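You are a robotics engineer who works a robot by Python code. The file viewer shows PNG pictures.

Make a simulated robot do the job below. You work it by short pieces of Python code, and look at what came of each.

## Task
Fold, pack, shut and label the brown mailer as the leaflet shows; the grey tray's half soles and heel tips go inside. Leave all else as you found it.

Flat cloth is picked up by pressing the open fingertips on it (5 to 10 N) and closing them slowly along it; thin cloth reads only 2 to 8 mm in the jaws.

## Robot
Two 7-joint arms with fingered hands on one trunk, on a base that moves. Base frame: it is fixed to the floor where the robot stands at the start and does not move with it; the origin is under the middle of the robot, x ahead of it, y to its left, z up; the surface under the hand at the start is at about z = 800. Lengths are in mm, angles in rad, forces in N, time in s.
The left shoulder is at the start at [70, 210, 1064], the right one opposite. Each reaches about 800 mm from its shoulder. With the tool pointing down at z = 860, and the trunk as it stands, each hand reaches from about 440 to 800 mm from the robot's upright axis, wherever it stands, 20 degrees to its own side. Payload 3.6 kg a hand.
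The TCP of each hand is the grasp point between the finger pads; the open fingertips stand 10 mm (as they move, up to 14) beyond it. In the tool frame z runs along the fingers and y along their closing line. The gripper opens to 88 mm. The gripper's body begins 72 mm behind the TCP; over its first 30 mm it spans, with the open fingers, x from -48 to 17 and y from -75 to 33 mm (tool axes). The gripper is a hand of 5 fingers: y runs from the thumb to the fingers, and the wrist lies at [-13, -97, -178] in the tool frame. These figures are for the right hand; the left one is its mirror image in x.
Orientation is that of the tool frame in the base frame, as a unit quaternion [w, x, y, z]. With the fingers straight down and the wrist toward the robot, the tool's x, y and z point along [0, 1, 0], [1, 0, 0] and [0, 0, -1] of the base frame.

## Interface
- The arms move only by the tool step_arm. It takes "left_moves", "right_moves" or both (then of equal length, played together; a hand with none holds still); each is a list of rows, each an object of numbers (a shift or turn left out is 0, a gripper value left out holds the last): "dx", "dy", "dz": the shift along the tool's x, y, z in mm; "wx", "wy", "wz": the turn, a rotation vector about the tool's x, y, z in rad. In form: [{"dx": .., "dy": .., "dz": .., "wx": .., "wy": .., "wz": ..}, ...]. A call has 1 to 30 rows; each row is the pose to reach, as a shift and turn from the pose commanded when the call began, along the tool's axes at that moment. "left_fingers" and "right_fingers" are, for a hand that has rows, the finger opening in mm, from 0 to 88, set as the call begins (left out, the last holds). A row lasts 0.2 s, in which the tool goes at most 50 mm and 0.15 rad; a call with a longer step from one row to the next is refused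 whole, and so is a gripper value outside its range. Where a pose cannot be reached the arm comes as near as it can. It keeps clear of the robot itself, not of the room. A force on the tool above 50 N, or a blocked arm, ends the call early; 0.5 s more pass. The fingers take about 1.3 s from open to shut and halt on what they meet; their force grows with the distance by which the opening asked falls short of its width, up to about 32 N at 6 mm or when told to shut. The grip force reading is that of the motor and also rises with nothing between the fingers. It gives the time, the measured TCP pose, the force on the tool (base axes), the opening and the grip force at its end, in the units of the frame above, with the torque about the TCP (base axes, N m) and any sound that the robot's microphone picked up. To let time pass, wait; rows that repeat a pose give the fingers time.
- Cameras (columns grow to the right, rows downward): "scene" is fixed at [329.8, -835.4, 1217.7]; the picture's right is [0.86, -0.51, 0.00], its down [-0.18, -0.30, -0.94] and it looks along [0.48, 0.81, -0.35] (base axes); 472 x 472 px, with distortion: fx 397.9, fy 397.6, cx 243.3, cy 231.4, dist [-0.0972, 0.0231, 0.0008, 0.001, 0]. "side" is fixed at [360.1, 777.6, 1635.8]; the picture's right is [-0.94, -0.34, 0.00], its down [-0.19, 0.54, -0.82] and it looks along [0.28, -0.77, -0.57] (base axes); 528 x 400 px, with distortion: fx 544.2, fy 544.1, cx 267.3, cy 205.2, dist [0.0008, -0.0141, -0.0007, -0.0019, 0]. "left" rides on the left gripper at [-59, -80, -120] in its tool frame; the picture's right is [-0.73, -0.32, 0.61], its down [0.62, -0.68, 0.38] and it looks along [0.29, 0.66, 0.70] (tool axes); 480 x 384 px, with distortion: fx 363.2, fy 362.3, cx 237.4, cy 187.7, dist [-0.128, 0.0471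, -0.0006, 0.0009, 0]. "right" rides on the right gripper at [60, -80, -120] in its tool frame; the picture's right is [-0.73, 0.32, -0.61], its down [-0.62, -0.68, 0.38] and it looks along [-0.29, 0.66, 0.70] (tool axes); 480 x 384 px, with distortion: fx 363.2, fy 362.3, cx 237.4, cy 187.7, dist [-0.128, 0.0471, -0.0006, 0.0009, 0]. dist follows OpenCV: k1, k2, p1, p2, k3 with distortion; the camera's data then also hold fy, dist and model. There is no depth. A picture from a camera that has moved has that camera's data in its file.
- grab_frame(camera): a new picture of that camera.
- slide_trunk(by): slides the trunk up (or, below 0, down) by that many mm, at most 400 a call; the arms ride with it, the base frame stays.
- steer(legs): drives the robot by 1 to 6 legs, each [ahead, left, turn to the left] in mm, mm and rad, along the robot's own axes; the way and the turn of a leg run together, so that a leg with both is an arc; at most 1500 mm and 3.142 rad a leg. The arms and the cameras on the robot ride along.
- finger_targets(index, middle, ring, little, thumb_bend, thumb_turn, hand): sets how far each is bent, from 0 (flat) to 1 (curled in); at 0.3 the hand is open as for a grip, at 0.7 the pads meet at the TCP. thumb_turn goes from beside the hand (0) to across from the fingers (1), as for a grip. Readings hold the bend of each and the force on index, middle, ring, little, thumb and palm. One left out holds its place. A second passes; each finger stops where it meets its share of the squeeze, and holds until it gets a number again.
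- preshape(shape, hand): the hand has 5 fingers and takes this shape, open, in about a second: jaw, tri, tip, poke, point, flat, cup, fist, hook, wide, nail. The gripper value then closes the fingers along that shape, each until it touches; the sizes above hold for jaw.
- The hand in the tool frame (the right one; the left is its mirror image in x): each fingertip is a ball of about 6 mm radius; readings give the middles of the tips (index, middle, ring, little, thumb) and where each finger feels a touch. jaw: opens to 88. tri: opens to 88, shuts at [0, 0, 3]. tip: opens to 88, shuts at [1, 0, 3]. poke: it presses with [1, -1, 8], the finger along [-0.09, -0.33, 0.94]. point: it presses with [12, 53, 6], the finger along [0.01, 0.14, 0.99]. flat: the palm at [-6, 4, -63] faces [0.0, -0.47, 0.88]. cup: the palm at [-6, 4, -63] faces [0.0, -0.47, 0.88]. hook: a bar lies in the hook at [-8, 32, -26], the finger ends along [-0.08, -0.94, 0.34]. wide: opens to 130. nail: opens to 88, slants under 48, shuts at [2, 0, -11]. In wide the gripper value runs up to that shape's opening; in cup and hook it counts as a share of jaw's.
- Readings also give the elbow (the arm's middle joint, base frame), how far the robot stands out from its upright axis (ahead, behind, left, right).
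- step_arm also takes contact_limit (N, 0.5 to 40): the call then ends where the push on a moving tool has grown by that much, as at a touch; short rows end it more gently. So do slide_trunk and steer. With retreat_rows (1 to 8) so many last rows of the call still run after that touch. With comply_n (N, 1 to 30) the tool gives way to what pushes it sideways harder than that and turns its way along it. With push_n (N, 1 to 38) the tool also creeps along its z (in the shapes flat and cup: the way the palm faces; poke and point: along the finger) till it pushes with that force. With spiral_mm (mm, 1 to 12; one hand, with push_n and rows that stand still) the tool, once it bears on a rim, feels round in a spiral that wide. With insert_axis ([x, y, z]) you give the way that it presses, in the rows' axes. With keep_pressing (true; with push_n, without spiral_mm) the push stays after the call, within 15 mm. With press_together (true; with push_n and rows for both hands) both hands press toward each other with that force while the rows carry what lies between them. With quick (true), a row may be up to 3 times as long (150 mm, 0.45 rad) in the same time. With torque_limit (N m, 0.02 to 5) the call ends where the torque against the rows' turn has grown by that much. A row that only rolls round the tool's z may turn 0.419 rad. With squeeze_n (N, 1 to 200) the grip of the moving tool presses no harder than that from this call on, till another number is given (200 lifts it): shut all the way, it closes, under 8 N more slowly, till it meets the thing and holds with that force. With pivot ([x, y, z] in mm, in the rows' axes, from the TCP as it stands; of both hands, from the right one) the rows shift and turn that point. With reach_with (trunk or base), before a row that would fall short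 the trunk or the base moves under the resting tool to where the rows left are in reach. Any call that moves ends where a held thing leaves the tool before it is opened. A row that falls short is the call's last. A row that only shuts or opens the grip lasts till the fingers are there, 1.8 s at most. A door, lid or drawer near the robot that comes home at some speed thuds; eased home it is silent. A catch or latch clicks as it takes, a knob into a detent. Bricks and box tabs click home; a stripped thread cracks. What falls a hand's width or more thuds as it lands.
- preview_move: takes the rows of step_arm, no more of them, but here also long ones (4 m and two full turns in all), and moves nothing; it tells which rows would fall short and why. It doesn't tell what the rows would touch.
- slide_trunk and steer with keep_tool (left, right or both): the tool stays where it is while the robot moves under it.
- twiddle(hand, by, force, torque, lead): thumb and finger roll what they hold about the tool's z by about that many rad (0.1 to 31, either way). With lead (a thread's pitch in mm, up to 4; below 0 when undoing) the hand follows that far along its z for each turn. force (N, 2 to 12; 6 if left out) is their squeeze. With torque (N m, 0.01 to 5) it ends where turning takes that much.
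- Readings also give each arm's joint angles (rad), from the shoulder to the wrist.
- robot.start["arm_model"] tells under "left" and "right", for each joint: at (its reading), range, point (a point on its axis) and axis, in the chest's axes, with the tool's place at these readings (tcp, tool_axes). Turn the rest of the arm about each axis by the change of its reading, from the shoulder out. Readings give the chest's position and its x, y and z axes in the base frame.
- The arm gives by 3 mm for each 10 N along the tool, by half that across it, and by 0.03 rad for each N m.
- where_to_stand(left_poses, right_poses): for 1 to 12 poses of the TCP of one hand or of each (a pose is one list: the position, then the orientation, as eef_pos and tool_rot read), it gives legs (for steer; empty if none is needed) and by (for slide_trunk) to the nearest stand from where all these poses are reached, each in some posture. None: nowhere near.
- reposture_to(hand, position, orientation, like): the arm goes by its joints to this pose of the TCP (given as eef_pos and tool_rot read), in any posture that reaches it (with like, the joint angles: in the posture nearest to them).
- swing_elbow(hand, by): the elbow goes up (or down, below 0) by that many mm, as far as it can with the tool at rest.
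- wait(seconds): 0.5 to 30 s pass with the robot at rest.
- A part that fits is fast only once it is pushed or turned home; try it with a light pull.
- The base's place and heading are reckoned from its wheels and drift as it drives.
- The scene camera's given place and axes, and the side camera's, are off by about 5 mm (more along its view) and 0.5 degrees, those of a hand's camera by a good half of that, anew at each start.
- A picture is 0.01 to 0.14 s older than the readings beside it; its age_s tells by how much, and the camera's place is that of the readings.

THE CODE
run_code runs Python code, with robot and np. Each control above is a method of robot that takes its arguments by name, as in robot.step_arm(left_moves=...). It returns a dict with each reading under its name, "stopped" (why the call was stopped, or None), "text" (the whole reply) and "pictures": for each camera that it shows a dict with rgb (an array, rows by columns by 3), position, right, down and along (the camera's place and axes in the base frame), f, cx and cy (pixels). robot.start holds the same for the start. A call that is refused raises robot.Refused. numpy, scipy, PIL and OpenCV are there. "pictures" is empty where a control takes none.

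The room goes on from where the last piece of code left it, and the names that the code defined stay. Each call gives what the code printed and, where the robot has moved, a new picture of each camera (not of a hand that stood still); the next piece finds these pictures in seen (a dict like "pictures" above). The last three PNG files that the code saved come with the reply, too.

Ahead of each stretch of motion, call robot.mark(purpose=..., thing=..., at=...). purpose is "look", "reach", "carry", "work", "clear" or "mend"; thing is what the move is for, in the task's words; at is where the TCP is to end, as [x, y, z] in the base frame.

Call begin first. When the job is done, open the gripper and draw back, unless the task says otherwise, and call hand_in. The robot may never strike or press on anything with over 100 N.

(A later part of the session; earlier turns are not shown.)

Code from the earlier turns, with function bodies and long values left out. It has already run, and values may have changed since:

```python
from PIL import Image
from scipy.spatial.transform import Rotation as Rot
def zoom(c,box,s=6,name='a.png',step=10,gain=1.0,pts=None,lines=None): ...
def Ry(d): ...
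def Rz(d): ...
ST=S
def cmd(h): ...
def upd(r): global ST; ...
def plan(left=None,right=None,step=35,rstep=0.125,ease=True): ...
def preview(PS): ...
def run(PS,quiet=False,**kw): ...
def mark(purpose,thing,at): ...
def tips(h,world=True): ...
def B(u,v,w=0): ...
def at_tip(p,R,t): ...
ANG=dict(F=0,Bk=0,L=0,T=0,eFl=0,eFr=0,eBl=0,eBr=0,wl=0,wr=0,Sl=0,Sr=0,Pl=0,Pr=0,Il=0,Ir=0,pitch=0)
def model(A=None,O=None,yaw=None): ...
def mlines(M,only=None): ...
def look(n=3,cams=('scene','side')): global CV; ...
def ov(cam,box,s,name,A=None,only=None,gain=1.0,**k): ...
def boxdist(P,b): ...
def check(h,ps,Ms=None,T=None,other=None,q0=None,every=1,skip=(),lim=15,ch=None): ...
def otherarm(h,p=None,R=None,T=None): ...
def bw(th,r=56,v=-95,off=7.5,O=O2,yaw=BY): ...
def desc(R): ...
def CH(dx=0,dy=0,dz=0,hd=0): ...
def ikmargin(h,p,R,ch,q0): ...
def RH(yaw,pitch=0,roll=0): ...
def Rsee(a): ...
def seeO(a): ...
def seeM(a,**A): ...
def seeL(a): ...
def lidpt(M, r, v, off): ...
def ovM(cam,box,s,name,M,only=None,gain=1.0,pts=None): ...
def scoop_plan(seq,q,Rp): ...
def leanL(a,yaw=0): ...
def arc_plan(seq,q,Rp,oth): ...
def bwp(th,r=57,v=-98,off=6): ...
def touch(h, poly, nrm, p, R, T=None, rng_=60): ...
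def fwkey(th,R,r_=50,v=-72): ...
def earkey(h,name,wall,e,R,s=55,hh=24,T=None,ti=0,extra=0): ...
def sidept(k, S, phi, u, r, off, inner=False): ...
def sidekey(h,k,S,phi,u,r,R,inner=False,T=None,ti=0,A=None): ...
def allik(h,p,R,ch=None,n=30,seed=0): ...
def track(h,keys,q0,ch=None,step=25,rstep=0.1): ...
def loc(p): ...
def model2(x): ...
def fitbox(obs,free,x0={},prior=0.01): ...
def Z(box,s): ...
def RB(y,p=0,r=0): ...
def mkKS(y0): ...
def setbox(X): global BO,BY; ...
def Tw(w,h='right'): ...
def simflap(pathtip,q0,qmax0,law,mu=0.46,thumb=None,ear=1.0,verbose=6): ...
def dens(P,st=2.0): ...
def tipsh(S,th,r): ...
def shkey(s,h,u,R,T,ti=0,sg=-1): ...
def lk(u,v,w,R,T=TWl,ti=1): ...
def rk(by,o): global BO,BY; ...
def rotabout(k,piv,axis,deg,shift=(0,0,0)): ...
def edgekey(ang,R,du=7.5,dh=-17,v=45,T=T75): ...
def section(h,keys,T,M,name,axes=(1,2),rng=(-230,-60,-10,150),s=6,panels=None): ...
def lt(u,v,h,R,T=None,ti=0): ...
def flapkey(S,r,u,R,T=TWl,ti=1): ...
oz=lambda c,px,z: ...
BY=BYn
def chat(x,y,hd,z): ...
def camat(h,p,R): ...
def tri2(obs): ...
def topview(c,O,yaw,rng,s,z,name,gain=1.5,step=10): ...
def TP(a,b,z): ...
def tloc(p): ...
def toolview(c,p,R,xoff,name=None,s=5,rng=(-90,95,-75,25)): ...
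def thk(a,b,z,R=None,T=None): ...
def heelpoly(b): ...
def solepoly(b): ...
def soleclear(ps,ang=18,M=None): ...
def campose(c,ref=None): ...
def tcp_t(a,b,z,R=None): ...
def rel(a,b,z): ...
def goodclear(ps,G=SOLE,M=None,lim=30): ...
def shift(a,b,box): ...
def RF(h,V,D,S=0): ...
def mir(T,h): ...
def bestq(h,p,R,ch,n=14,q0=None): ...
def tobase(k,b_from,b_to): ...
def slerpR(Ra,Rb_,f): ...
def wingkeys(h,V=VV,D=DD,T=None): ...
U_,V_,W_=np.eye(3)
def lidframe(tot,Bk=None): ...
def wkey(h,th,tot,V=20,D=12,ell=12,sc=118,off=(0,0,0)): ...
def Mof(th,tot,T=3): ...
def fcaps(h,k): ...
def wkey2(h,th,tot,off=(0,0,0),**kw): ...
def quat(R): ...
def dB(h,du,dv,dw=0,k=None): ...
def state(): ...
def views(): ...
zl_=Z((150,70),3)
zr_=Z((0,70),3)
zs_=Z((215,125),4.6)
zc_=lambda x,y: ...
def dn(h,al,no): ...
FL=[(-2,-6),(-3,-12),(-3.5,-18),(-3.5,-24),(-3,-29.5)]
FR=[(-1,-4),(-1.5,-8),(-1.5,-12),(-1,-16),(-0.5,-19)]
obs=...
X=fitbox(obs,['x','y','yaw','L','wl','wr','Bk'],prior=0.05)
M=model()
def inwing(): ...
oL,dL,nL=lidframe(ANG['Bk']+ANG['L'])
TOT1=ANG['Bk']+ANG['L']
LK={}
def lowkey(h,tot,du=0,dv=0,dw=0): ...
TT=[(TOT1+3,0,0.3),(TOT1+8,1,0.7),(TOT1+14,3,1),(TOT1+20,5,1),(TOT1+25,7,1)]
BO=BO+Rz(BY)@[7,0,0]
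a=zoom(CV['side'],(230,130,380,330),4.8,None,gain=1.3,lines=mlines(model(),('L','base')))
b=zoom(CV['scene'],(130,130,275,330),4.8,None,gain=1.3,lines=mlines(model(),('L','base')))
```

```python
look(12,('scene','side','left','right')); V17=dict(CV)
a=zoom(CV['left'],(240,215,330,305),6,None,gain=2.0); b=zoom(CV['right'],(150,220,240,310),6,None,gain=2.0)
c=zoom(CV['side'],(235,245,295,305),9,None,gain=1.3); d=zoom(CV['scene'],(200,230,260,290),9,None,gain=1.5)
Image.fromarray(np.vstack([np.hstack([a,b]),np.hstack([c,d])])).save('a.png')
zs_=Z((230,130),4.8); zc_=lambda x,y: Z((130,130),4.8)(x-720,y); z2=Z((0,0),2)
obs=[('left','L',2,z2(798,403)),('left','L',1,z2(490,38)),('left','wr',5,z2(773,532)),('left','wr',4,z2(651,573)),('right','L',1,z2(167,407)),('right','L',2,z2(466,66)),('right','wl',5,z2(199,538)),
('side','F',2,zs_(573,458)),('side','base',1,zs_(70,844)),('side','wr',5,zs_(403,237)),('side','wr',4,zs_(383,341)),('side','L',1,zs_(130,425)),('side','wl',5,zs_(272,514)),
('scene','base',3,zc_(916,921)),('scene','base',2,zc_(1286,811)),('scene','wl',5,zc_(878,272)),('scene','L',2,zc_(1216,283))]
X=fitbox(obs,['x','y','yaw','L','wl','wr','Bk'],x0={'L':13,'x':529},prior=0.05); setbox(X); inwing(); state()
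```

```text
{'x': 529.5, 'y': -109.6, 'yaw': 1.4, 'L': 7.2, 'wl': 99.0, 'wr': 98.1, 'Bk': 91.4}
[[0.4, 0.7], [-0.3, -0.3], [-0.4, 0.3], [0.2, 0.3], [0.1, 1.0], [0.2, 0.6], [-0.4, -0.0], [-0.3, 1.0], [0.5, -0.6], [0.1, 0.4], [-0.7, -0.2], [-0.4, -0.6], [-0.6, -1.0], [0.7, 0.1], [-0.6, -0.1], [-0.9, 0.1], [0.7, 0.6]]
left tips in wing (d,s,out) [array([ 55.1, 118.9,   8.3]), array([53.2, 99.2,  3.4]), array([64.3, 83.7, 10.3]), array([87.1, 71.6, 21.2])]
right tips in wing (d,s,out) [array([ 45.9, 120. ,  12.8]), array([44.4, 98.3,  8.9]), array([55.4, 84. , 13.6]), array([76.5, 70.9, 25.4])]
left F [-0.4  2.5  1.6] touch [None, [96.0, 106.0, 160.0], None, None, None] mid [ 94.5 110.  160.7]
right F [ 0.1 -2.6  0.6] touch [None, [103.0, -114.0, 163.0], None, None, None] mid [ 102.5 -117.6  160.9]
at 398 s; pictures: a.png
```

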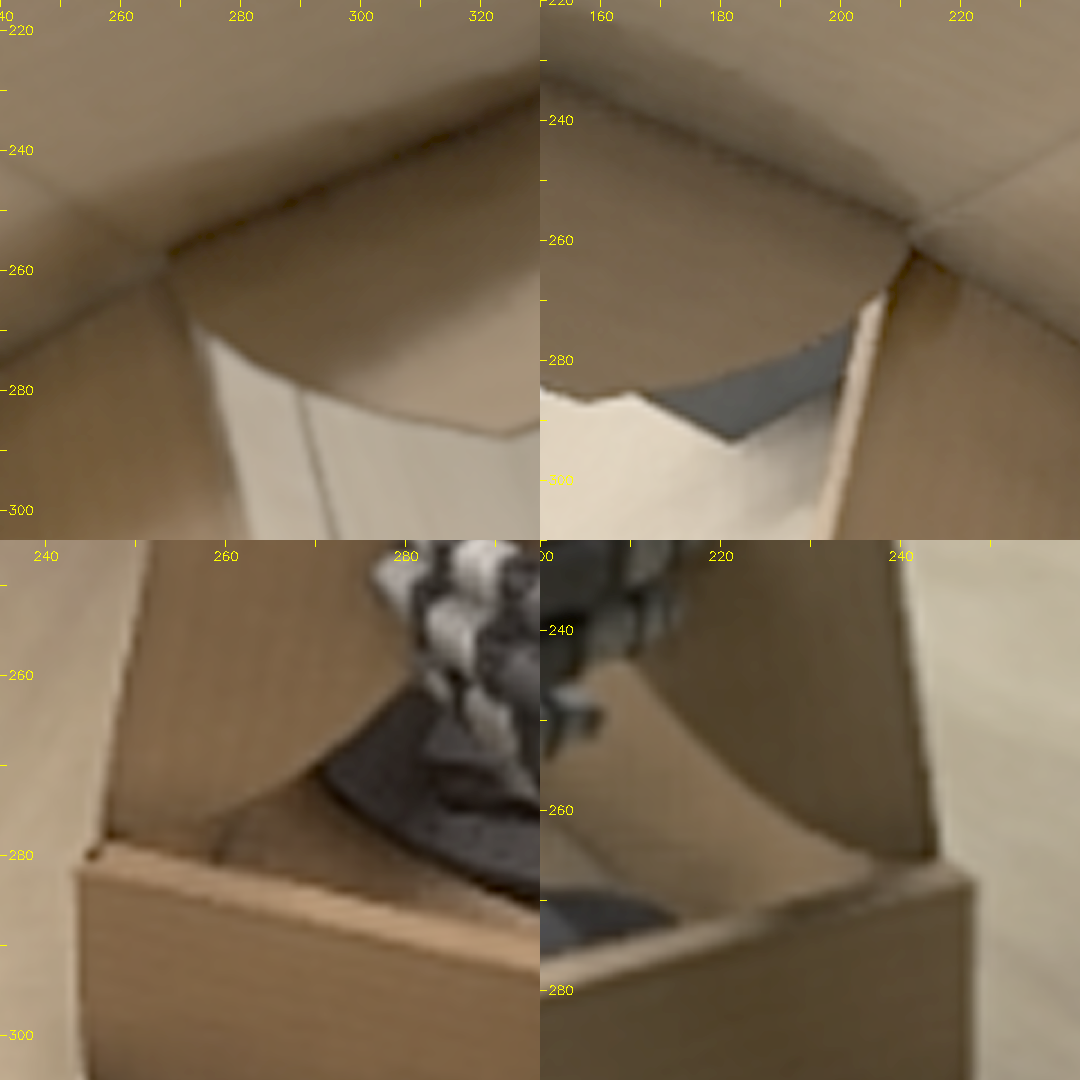

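```python
def cornerR(h,tot,V=45,D0=-4,rho=0):
    s=1 if h=='left' else -1
    R=Rz(-BY)@RF(h,V,0); yax=R[:,1]
    best=max((Rot.from_rotvec(np.radians(sg*rho)*yax).as_matrix()@R for sg in (1,-1)),key=lambda Q:-Q[2,2])
    return Rz(BY)@Ry(D0-(tot-90))@best
def ckey(h,th,tot,T,d=38,sc=120,off=(0,0,0),Bk=88,rt=6.5,**kw):
    s=1 if h=='left' else -1; oL,dL,nL=lidframe(tot,Bk); t=np.radians(th); e=s*V_*np.cos(t)+nL*np.sin(t); o=s*V_*np.sin(t)-nL*np.cos(t)
    tip=oL+s*115*V_+sc*dL+d*e+(rt+1)*o+np.array([off[0],s*off[1],off[2]])
    return at_tip(B(*tip),cornerR(h,tot,**kw),T[4])
def Mof2(th,tot,Bk=88,T=3): return model({'wl':th,'wr':th,'L':tot-Bk,'Bk':Bk,'T':T})
for rho,D0 in ((0,-4),(20,-4),(35,-4),(20,15)):
  for h in ('left','right'):
    T=Tw(46,h)
    A=[(50,91),(75,91),(100,91),(100,110),(100,125),(100,138)]
    K=[ckey(h,50,91,T,off=(0,30,0),rho=rho,D0=D0)]+[ckey(h,*a,T,d=38+6*(a[1]>95),rho=rho,D0=D0) for a in A]
    o=track(h,[cmd(h)]+K,ST[h+'_joint angles'],step=35,rstep=0.15); print(rho,D0,h,[round(float(w),2) for _,w in o],np.round(o[3][0],2),np.round(o[-1][0],2))
    if h=='left': print('   wrist',[loc(k[0]+k[1]@np.array([13,-97,-178.])).round() for k in (K[1],K[3],K[-1])])
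```

```text
0 -4 left [0.38, 0.54, 0.59, 0.61, 0.61, 0.52, 0.42] [ 1.2  0.8 -1.7  1.3  0.4  0.8  2.4] [ 0.8  0.9 -1.4  1.4  0.3  1.   1.5]
   wrist [array([129., 338., 176.]), array([114., 308., 176.]), array([ 50., 307., 100.])]
0 -4 right [0.19, 0.29, 0.36, 0.41, 0.38, 0.3, 0.2] [ 0.7  0.6 -0.7  1.2  2.4 -1.  -0.1] [ 0.4  0.5 -0.4  1.3  2.5 -1.2 -1.1]
20 -4 left [0.36, 0.51, 0.56, 0.6, 0.65, 0.7, 0.6] [ 0.7  0.7 -0.6  1.5  2.  -0.8  0.2] [ 0.1  0.5 -0.2  1.8  2.1 -0.8 -0.9]
   wrist [array([121., 331., 238.]), array([107., 302., 238.]), array([ -1., 301., 137.])]
20 -4 right [0.32, 0.42, 0.48, 0.52, 0.57, 0.62, 0.53] [ 0.8  0.7 -0.7  1.4  2.1 -0.9  0.1] [ 0.2  0.6 -0.3  1.6  2.2 -0.9 -1. ]
35 -4 left [0.34, 0.52, 0.55, 0.57, 0.63, 0.55, 0.54] [ 0.8  0.7 -0.7  1.6  1.6 -0.8  0.4] [ 0.   0.6 -0.3  2.   1.9 -0.5 -0.8]
   wrist [array([112., 314., 281.]), array([ 98., 284., 281.]), array([-38., 283., 160.])]
35 -4 right [0.38, 0.45, 0.49, 0.52, 0.61, 0.64, 0.63] [ 0.8  0.7 -0.7  1.5  1.8 -0.9  0.2] [ 0.1  0.6 -0.2  1.9  2.  -0.6 -0.9]
20 15 left [0.35, 0.44, 0.49, 0.52, 0.6, 0.77, 0.75] [ 0.8  0.7 -0.8  1.4  2.  -0.9  0.5] [ 0.2  0.7 -0.4  1.8  2.1 -0.7 -0.6]
   wrist [array([138., 331., 241.]), array([124., 302., 241.]), array([  8., 301., 152.])]
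20 15 right [0.19, 0.28, 0.35, 0.43, 0.5, 0.67, 0.64] [ 0.9  0.7 -0.9  1.3  2.1 -1.   0.3] [ 0.3  0.7 -0.4  1.6  2.2 -0.8 -0.7]
at 398 s; pictures: none, as the robot has not moved
```

```python
CK=dict(rho=25,D0=0)
STG={h:ckey(h,50,91,Tw(46,h),off=(0,32,0),**CK) for h in ('left','right')}
KS={}
for h,s in (('left',1),('right',-1)):
    R0=cmd(h)[1]; t0=loc(tips(h)[1]); Tf=np.array(ST[h+'_fingertips'],float)
    KS[h]=[at_tip(B(t0[0]+18,s*132,t0[2]+6),R0,Tf[1]),at_tip(B(t0[0]+34,s*163,t0[2]+14),slerpR(R0,STG[h][1],0.15),Tf[1]),at_tip(B(168,s*186,182),slerpR(R0,STG[h][1],0.55),Tf[1]),STG[h]]
    check(h,KS[h][1:],Mof2(52,91),Tf,None,lim=30)
    T=Tw(46,h); A=[(50,91),(65,91),(80,91),(90,91),(100,91),(100,110),(100,138)]
    if h=='left':
        check(h,[STG[h]],Mof2(52,91),Tw(88,h),None,lim=30)
        check(h,[ckey(h,*a,T,d=38+6*(a[1]>95),**CK) for a in A],[Mof2(*a) for a in A],T,None,lim=14)
P=plan(left=KS['left'],right=KS['right'],step=26,rstep=0.12); preview(P)
mark('mend','brown mailer: take the lid by its corners, the flat hands slid on the wings',STG['right'][0])
r=run(P)
if not r['stopped']:
    for h in ('left','right'):
        r=upd(robot.preshape(shape='jaw',hand=h)); print(h,np.round(ST[h+'_fingertips'],1).tolist(),ST[h+'_width'])
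ANG.update(wl=50,wr=50,Bk=88,L=3)
look(6,('scene','side','left','right')); V18=dict(CV)
a=zoom(CV['side'],(215,125,365,335),4.6,None,gain=1.3); b=zoom(CV['scene'],(120,125,275,335),4.6,None,gain=1.3)
Image.fromarray(np.hstack([a,b])).save('c.png')
ov('left',(0,0,480,384),2,'a.png',only=('wl','wr','L','Bk'),gain=1.5); ov('right',(0,0,480,384),2,'b.png',only=('wl','wr','L','Bk'),gain=1.5)
```

```text
0 [570.  31. 994.] ik 0/0 m0.37 j4 [(8.8, 'wl', 'f1_5')]
1 [604.  70. 992.] ik 0/0 m0.63 j4 []
2 [694.  65. 995.] ik 0/0 m0.45 j7 []
0 [694.  65. 995.] ik 0/0 m0.46 j6 [(25.3, 'wl', 'f4_5')]
0 [695.  33. 995.] ik 0/0 m0.53 j6 [(0.5, 'wl', 'f4_5')]
1 [688.  26. 995.] ik 0/0 m0.56 j6 [(0.5, 'wl', 'f4_5')]
2 [683.  17. 994.] ik 0/0 m0.58 j6 [(0.5, 'wl', 'f4_5'), (12.2, 'L', 'f0_5')]
3 [681.  10. 994.] ik 0/0 m0.60 j6 [(0.5, 'wl', 'f4_5'), (10.3, 'L', 'f0_5')]
4 [681.   4. 994.] ik 0/0 m0.61 j6 [(0.5, 'wl', 'f4_5'), (9.6, 'L', 'f0_5')]
5 [637.   1. 982.] ik 0/0 m0.75 j4 [(0.5, 'wl', 'f4_5'), (3.7, 'L', 'f0_5')]
6 [592.   0. 943.] ik 0/0 m0.69 j4 [(0.5, 'wl', 'f4_5'), (3.7, 'L', 'f0_5')]
0 [ 584. -249.  996.] ik 0/0 m0.51 j4 [(12.0, 'wr', 'f2_5')]
1 [ 612. -284.  994.] ik 0/0 m0.61 j6 []
2 [ 702. -276.  995.] ik 0/0 m0.26 j6 []
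10 rows; every row is in reach
left fingertips at the last pose, as now bent (base frame): [[774.0, 58.0, 1014.0], [782.0, 59.0, 995.0], [779.0, 73.0, 981.0], [767.0, 95.0, 968.0], [742.0, 74.0, 1044.0]]
right fingertips at the last pose, as now bent (base frame): [[783.0, -265.0, 1014.0], [792.0, -266.0, 994.0], [789.0, -279.0, 980.0], [779.0, -301.0, 968.0], [753.0, -282.0, 1044.0]]
t 400.7 stopped None [] {"left joints allow a turn about the tool's z of": [0.873, -0.349], "right joints allow a turn about the tool's z of": [1.571, -0.524]}
  left [691.9, 66.7, 995.4] F [0.3, -0.2, 0.1] w 0.0 ff [0.0, 0.1, 0.1, 0.1, 0.0, 0.0]  err [-1.9  1.4  0.8] 0.4deg q [1.58, 0.95, -2.01, 1.41, 0.07, 0.64, 2.59]
  right [700.8, -275.9, 995.0] F [0.0, 0.9, -1.1] w 0.0 ff [0.0, 0.0, 0.0, 0.1, 0.0, 0.0]  err [-1.2  0.5  0.4] 0.2deg q [0.75, 0.64, -0.45, 1.25, 1.88, -1.18, 0.1]
left [[-4.9, 50.0, 1.5], [9.0, 51.0, 3.4], [24.0, 50.8, -0.5], [37.5, 50.8, -18.4], [-9.3, -44.9, 3.6]] 82.3
right [[5.8, 52.1, 1.0], [-9.2, 54.4, 2.9], [-23.6, 52.0, -1.9], [-37.0, 49.9, -17.7], [8.2, -43.5, 2.8]] 81.9
at 406 s; pictures: scene, right, left, side, c.png, a.png, b.png
```

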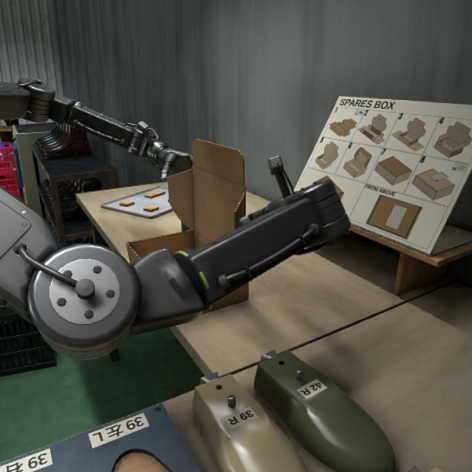

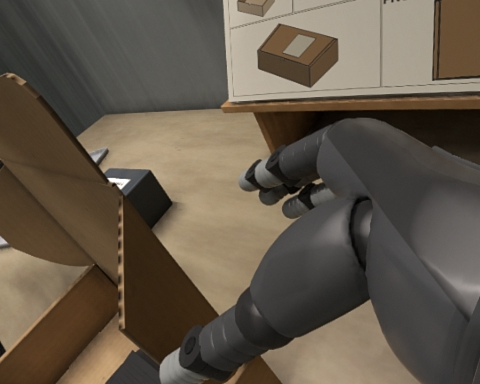

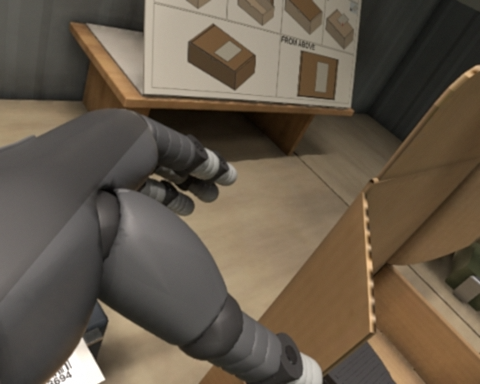

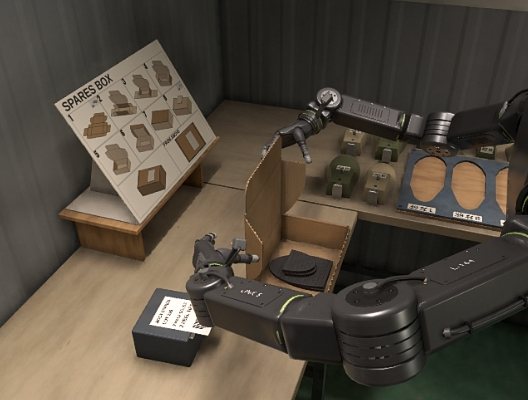

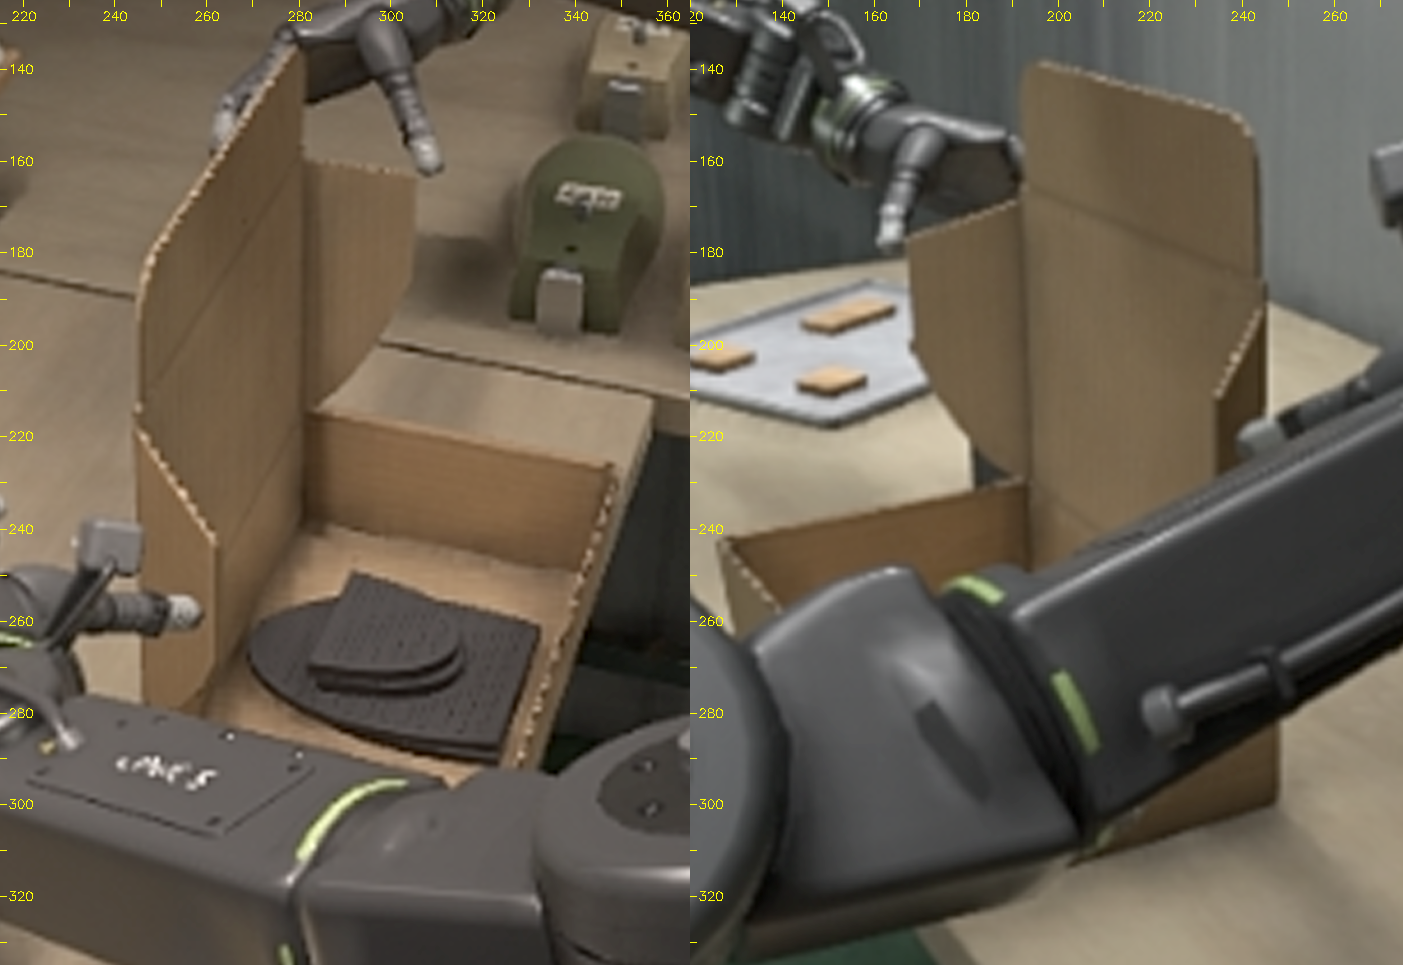

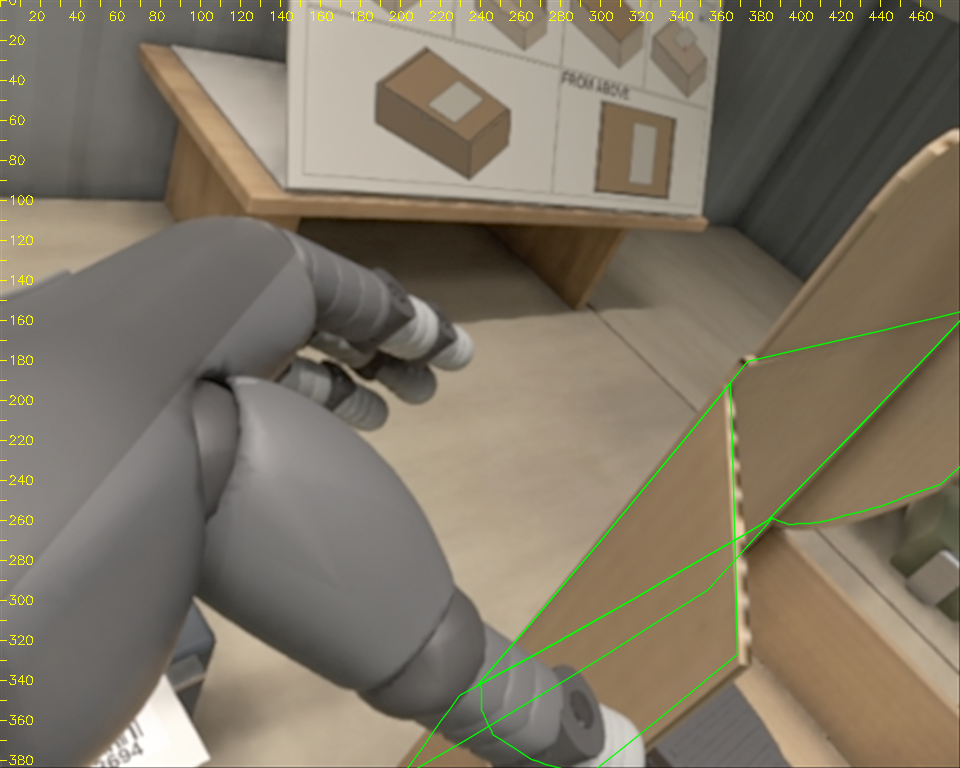

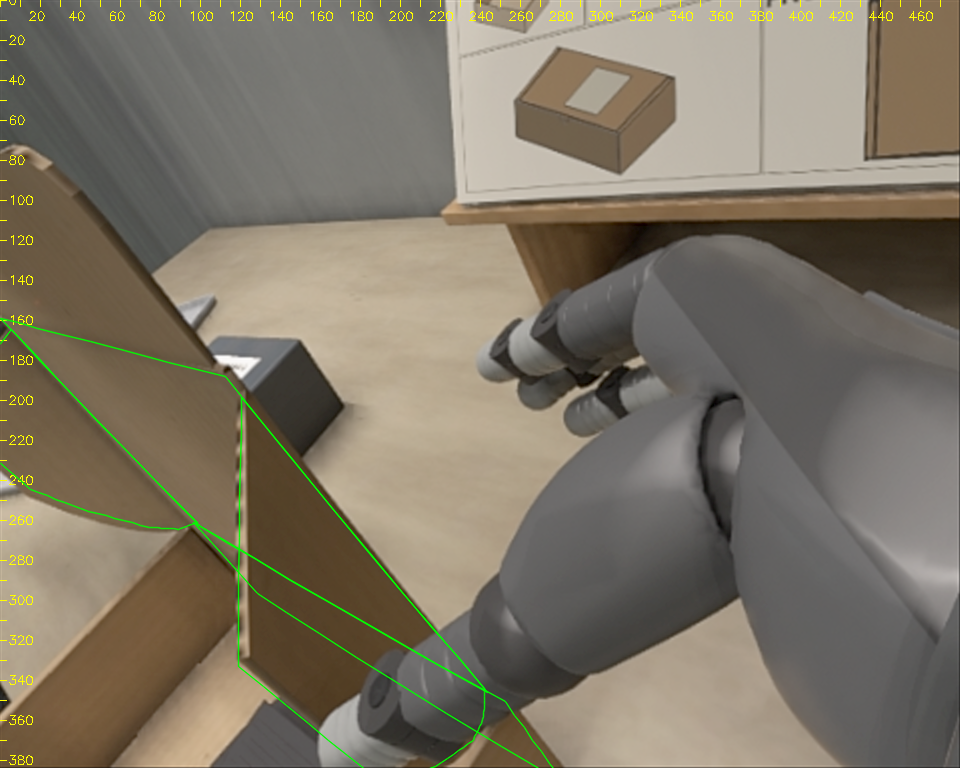

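```python
HH=('left','right')
mark('reach','brown mailer: thumbs on the wings, fingers behind the lid',ckey('right',50,91,Tw(46,'right'),**CK)[0])
r=run({h:[ckey(h,50,91,Tw(46,h),off=(0,o,0),**CK) for o in (30,26,20,14)] for h in HH},left_fingers=46,right_fingers=46,squeeze_n=200)
TJ={h:np.array(ST[h+'_fingertips'],float) for h in HH}; print({h:TJ[h].round(1).tolist() for h in HH})
if not r['stopped'] and all(abs(TJ[h][4][0])<4 and abs(TJ[h][4][1]+29)<5 for h in HH):
    mark('work','brown mailer: fold both wings in',ckey('right',100,91,TJ['right'],**CK)[0])
    for h in HH: ST[h+'_touch']=[None]*5
    VO={'left':-2.0,'right':0.5}
    r=run({h:[ckey(h,50,91,TJ[h],off=(0,6,0),**CK)]+[ckey(h,t,91,TJ[h],off=(0,VO[h]*(t-50)/50,0),**CK) for t in (54,65,77,89,97,102)] for h in HH})
    ANG.update(wl=102,wr=102)
    state()
    for h in HH: print([loc(t).round(1) for t in tips(h)])
look(4,('scene','side','left','right'))
a=zoom(CV['side'],(215,125,365,335),4.6,None,gain=1.3); b=zoom(CV['scene'],(120,125,275,335),4.6,None,gain=1.3)
Image.fromarray(np.hstack([a,b])).save('c.png')
ov('left',(0,0,480,384),2,'a.png',only=('wl','wr','L','Bk'),gain=1.5); ov('right',(0,0,480,384),2,'b.png',only=('wl','wr','L','Bk'),gain=1.5)
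```

```text
t 407.6 stopped None [] {"left joints allow a turn about the tool's z of": [0.873, -0.349], "right joints allow a turn about the tool's z of": [1.571, -0.698]}
  left [692.0, 46.8, 995.3] F [0.3, 0.7, 0.2] w 44.5 ff [0.0, 0.0, 0.1, 0.0, 0.1, 0.1]  err [-2.2 -0.5  0.7] 0.5deg q [1.58, 0.92, -2.0, 1.44, 0.08, 0.59, 2.6]
  right [701.3, -257.8, 994.5] F [-0.1, 0.3, -0.1] w 46.4 ff [0.0, 0.1, 0.1, 0.1, 0.1, 0.0]  err [-0.3  0.6 -0.1] 0.1deg q [0.74, 0.62, -0.47, 1.28, 1.86, -1.14, 0.13]
{'left': [[-5.0, 28.0, 3.4], [8.8, 29.3, 2.9], [23.4, 29.3, 0.4], [36.0, 31.0, -9.3], [-0.4, -28.4, 1.6]], 'right': [[4.4, 28.6, 2.8], [-8.6, 28.7, 3.5], [-23.0, 30.8, 0.6], [-35.8, 31.6, -10.8], [0.2, -30.2, 1.2]]}
t 409.6 stopped None [] {'left_touch': [None, None, None, None, [-0.9, -29.6, 7.3]], 'right_touch': [None, None, None, None, [1.6, -31.3, 8.1]], "left joints allow a turn about the tool's z of": [1.222, -0.349], "right joints allow a turn about the tool's z of": [1.745, -0.873]}
  left [679.3, 2.0, 994.5] F [1.0, 2.0, -0.5] w 46.7 ff [0.1, 0.1, 0.0, 0.1, 2.6, 0.0]  err [-0.3  2.3  0.9] 0.4deg q [1.57, 0.89, -1.99, 1.56, 0.09, 0.44, 2.59]
  right [685.9, -214.8, 992.4] F [0.6, -2.5, -1.6] w 45.9 ff [0.0, 0.0, 0.0, 0.0, 2.6, 0.0]  err [-0.5 -1.6 -1.2] 0.3deg q [0.7, 0.62, -0.53, 1.43, 1.81, -1.03, 0.24]
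left F [ 1.   2.  -0.5] touch [None, None, None, None, [122.0, 110.0, 189.0]] mid [181.  100.6 182.8]
right F [ 0.5 -2.5 -1.6] touch [None, None, None, None, [122.0, -110.0, 187.0]] mid [ 181.6 -100.9  180.7]
[array([177.7,  94.9, 195. ]), array([181. , 100.6, 182.8]), array([183.7, 108.7, 170.7]), array([189.6, 121.8, 163.6]), array([123.1, 114.4, 188.3])]
[array([179.8, -96.3, 192.8]), array([ 181.6, -100.9,  180.7]), array([ 186.4, -108.6,  168.9]), array([ 191.9, -123.4,  162.2]), array([ 124.5, -116.7,  187.7])]
at 410 s; pictures: scene, right, left, side, c.png, a.png, b.png
```

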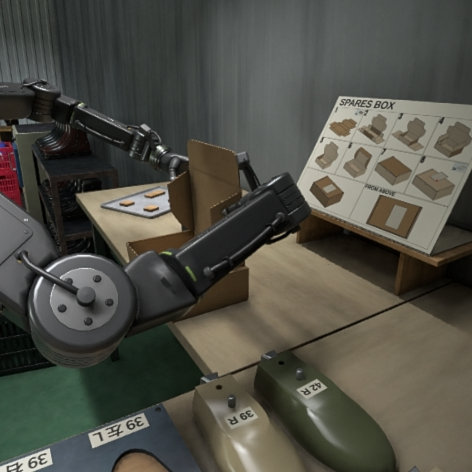

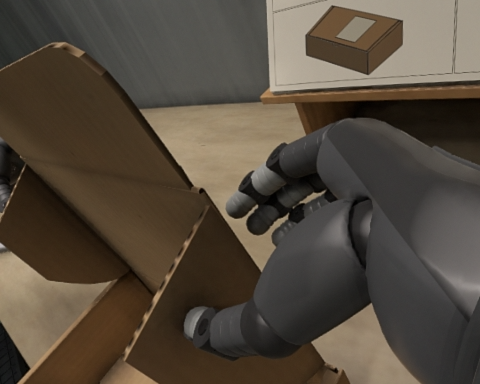

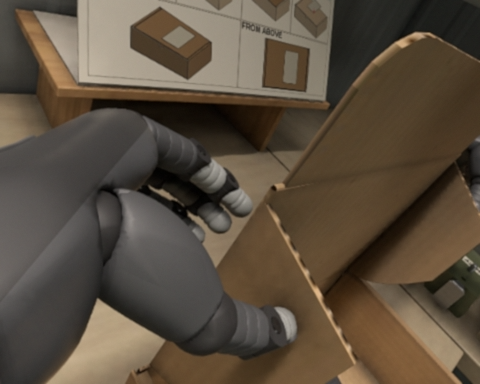

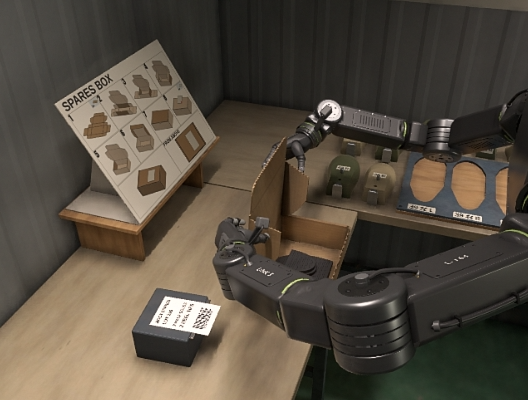

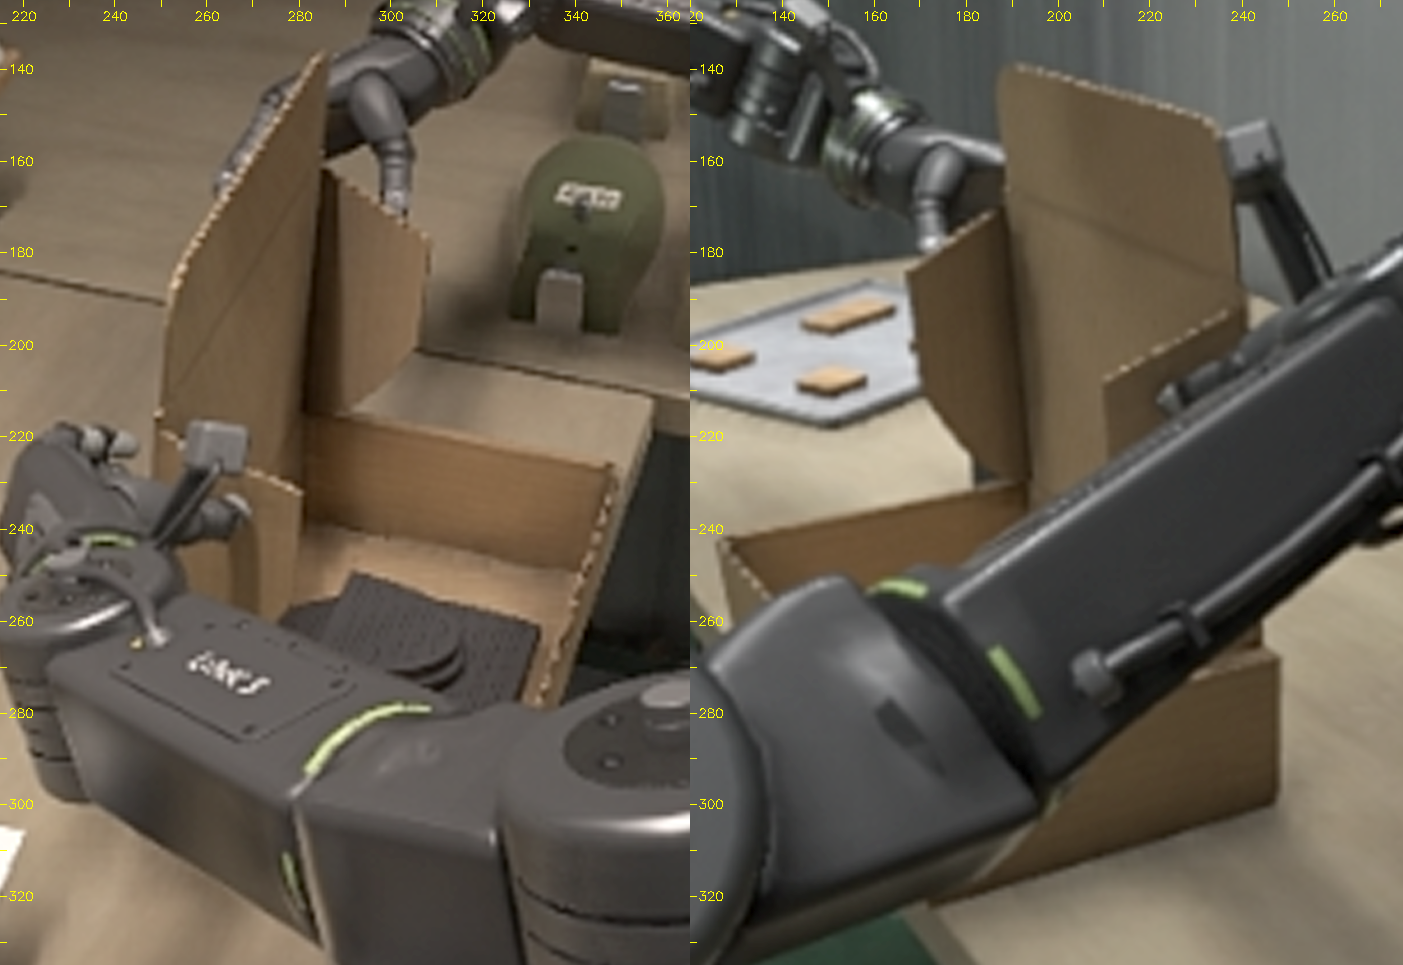

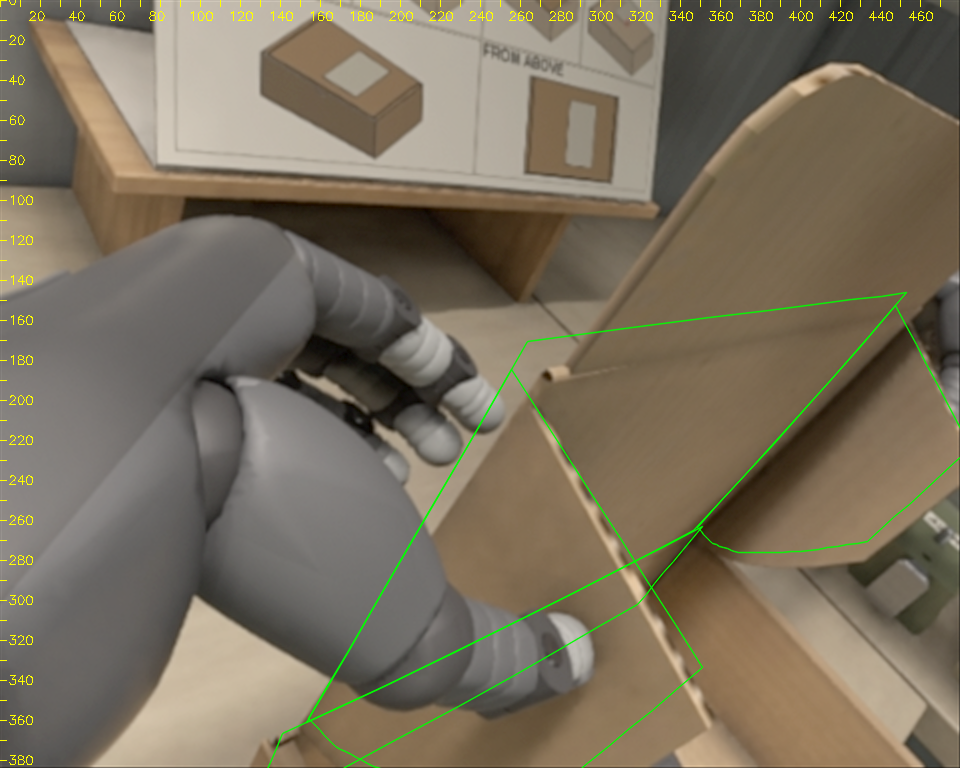

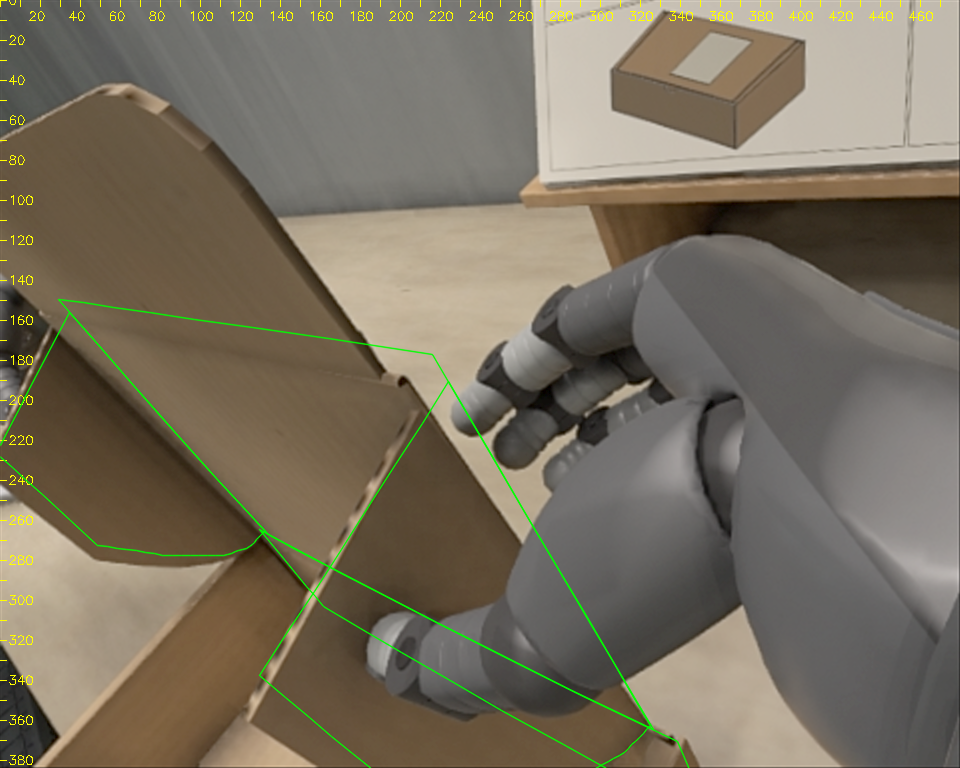

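```python
def lk(h,tot,d=44.5,sc=117,th=101,off=(0,0,0)): return ckey(h,th,tot,TJ[h],d=d,sc=sc,Bk=90,off=(off[0],off[1]+VO[h],off[2]),**CK)
mark('work','brown mailer: lower the lid with the wings inside the walls',lk('right',138)[0])
for h in HH: ST[h+'_touch']=[None]*5
r=run({h:[lk(h,92,40,119.5),lk(h,95,44,118),lk(h,100,44.5,116.5),lk(h,106,44.5,116),lk(h,112,44.5,116),lk(h,118,44.5,116)] for h in HH})
ANG.update(wl=101,wr=101,Bk=90,L=28)
state()
def views2(only=('wl','wr','L','Bk','T')):
    look(4,('scene','side','left','right'))
    a=zoom(CV['side'],(215,125,375,335),4.6,None,gain=1.3,lines=mlines(model(),('L','base','T'))); b=zoom(CV['scene'],(110,125,265,335),4.6,None,gain=1.3,lines=mlines(model(),('L','base','T')))
    Image.fromarray(np.hstack([a,b])).save('c.png')
    ov('left',(0,0,480,384),2,'a.png',only=only,gain=1.5); ov('right',(0,0,480,384),2,'b.png',only=only,gain=1.5)
views2()
```

```text
t 411.5 stopped None [] {'left_touch': [[-5.7, 25.2, 4.9], None, None, None, [-2.0, -27.9, 7.4]], 'right_touch': [[5.9, 25.4, 4.3], None, None, None, [2.7, -28.7, 8.0]], "left joints allow a turn about the tool's z of": [1.396, -3.142], "right joints allow a turn about the tool's z of": [2.967, -1.047]}
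  left [618.2, -2.2, 969.0] F [1.0, 1.0, 1.8] w 46.9 ff [1.3, 0.0, 0.0, 0.0, 1.5, 0.0]  err [-2.2  0.   1. ] 0.3deg q [0.96, 1.07, -1.39, 1.84, 0.13, 0.27, 1.85]
  right [626.5, -215.6, 969.7] F [0.8, -1.7, 1.5] w 47.1 ff [1.0, 0.0, 0.0, 0.0, 1.4, 0.0]  err [-0.4 -1.6  0.9] 0.1deg q [0.32, 0.63, -0.32, 1.72, 1.86, -0.83, -0.27]
left F [1.  1.  1.8] touch [[109.0, 91.0, 179.0], None, None, None, [66.0, 106.0, 151.0]] mid [120.6  96.8 170.5]
right F [ 0.8 -1.7  1.5] touch [[113.0, -95.0, 180.0], None, None, None, [68.0, -109.0, 152.0]] mid [ 123.2 -100.3  171.5]
at 411 s; pictures: scene, right, left, side, c.png, a.png, b.png
```

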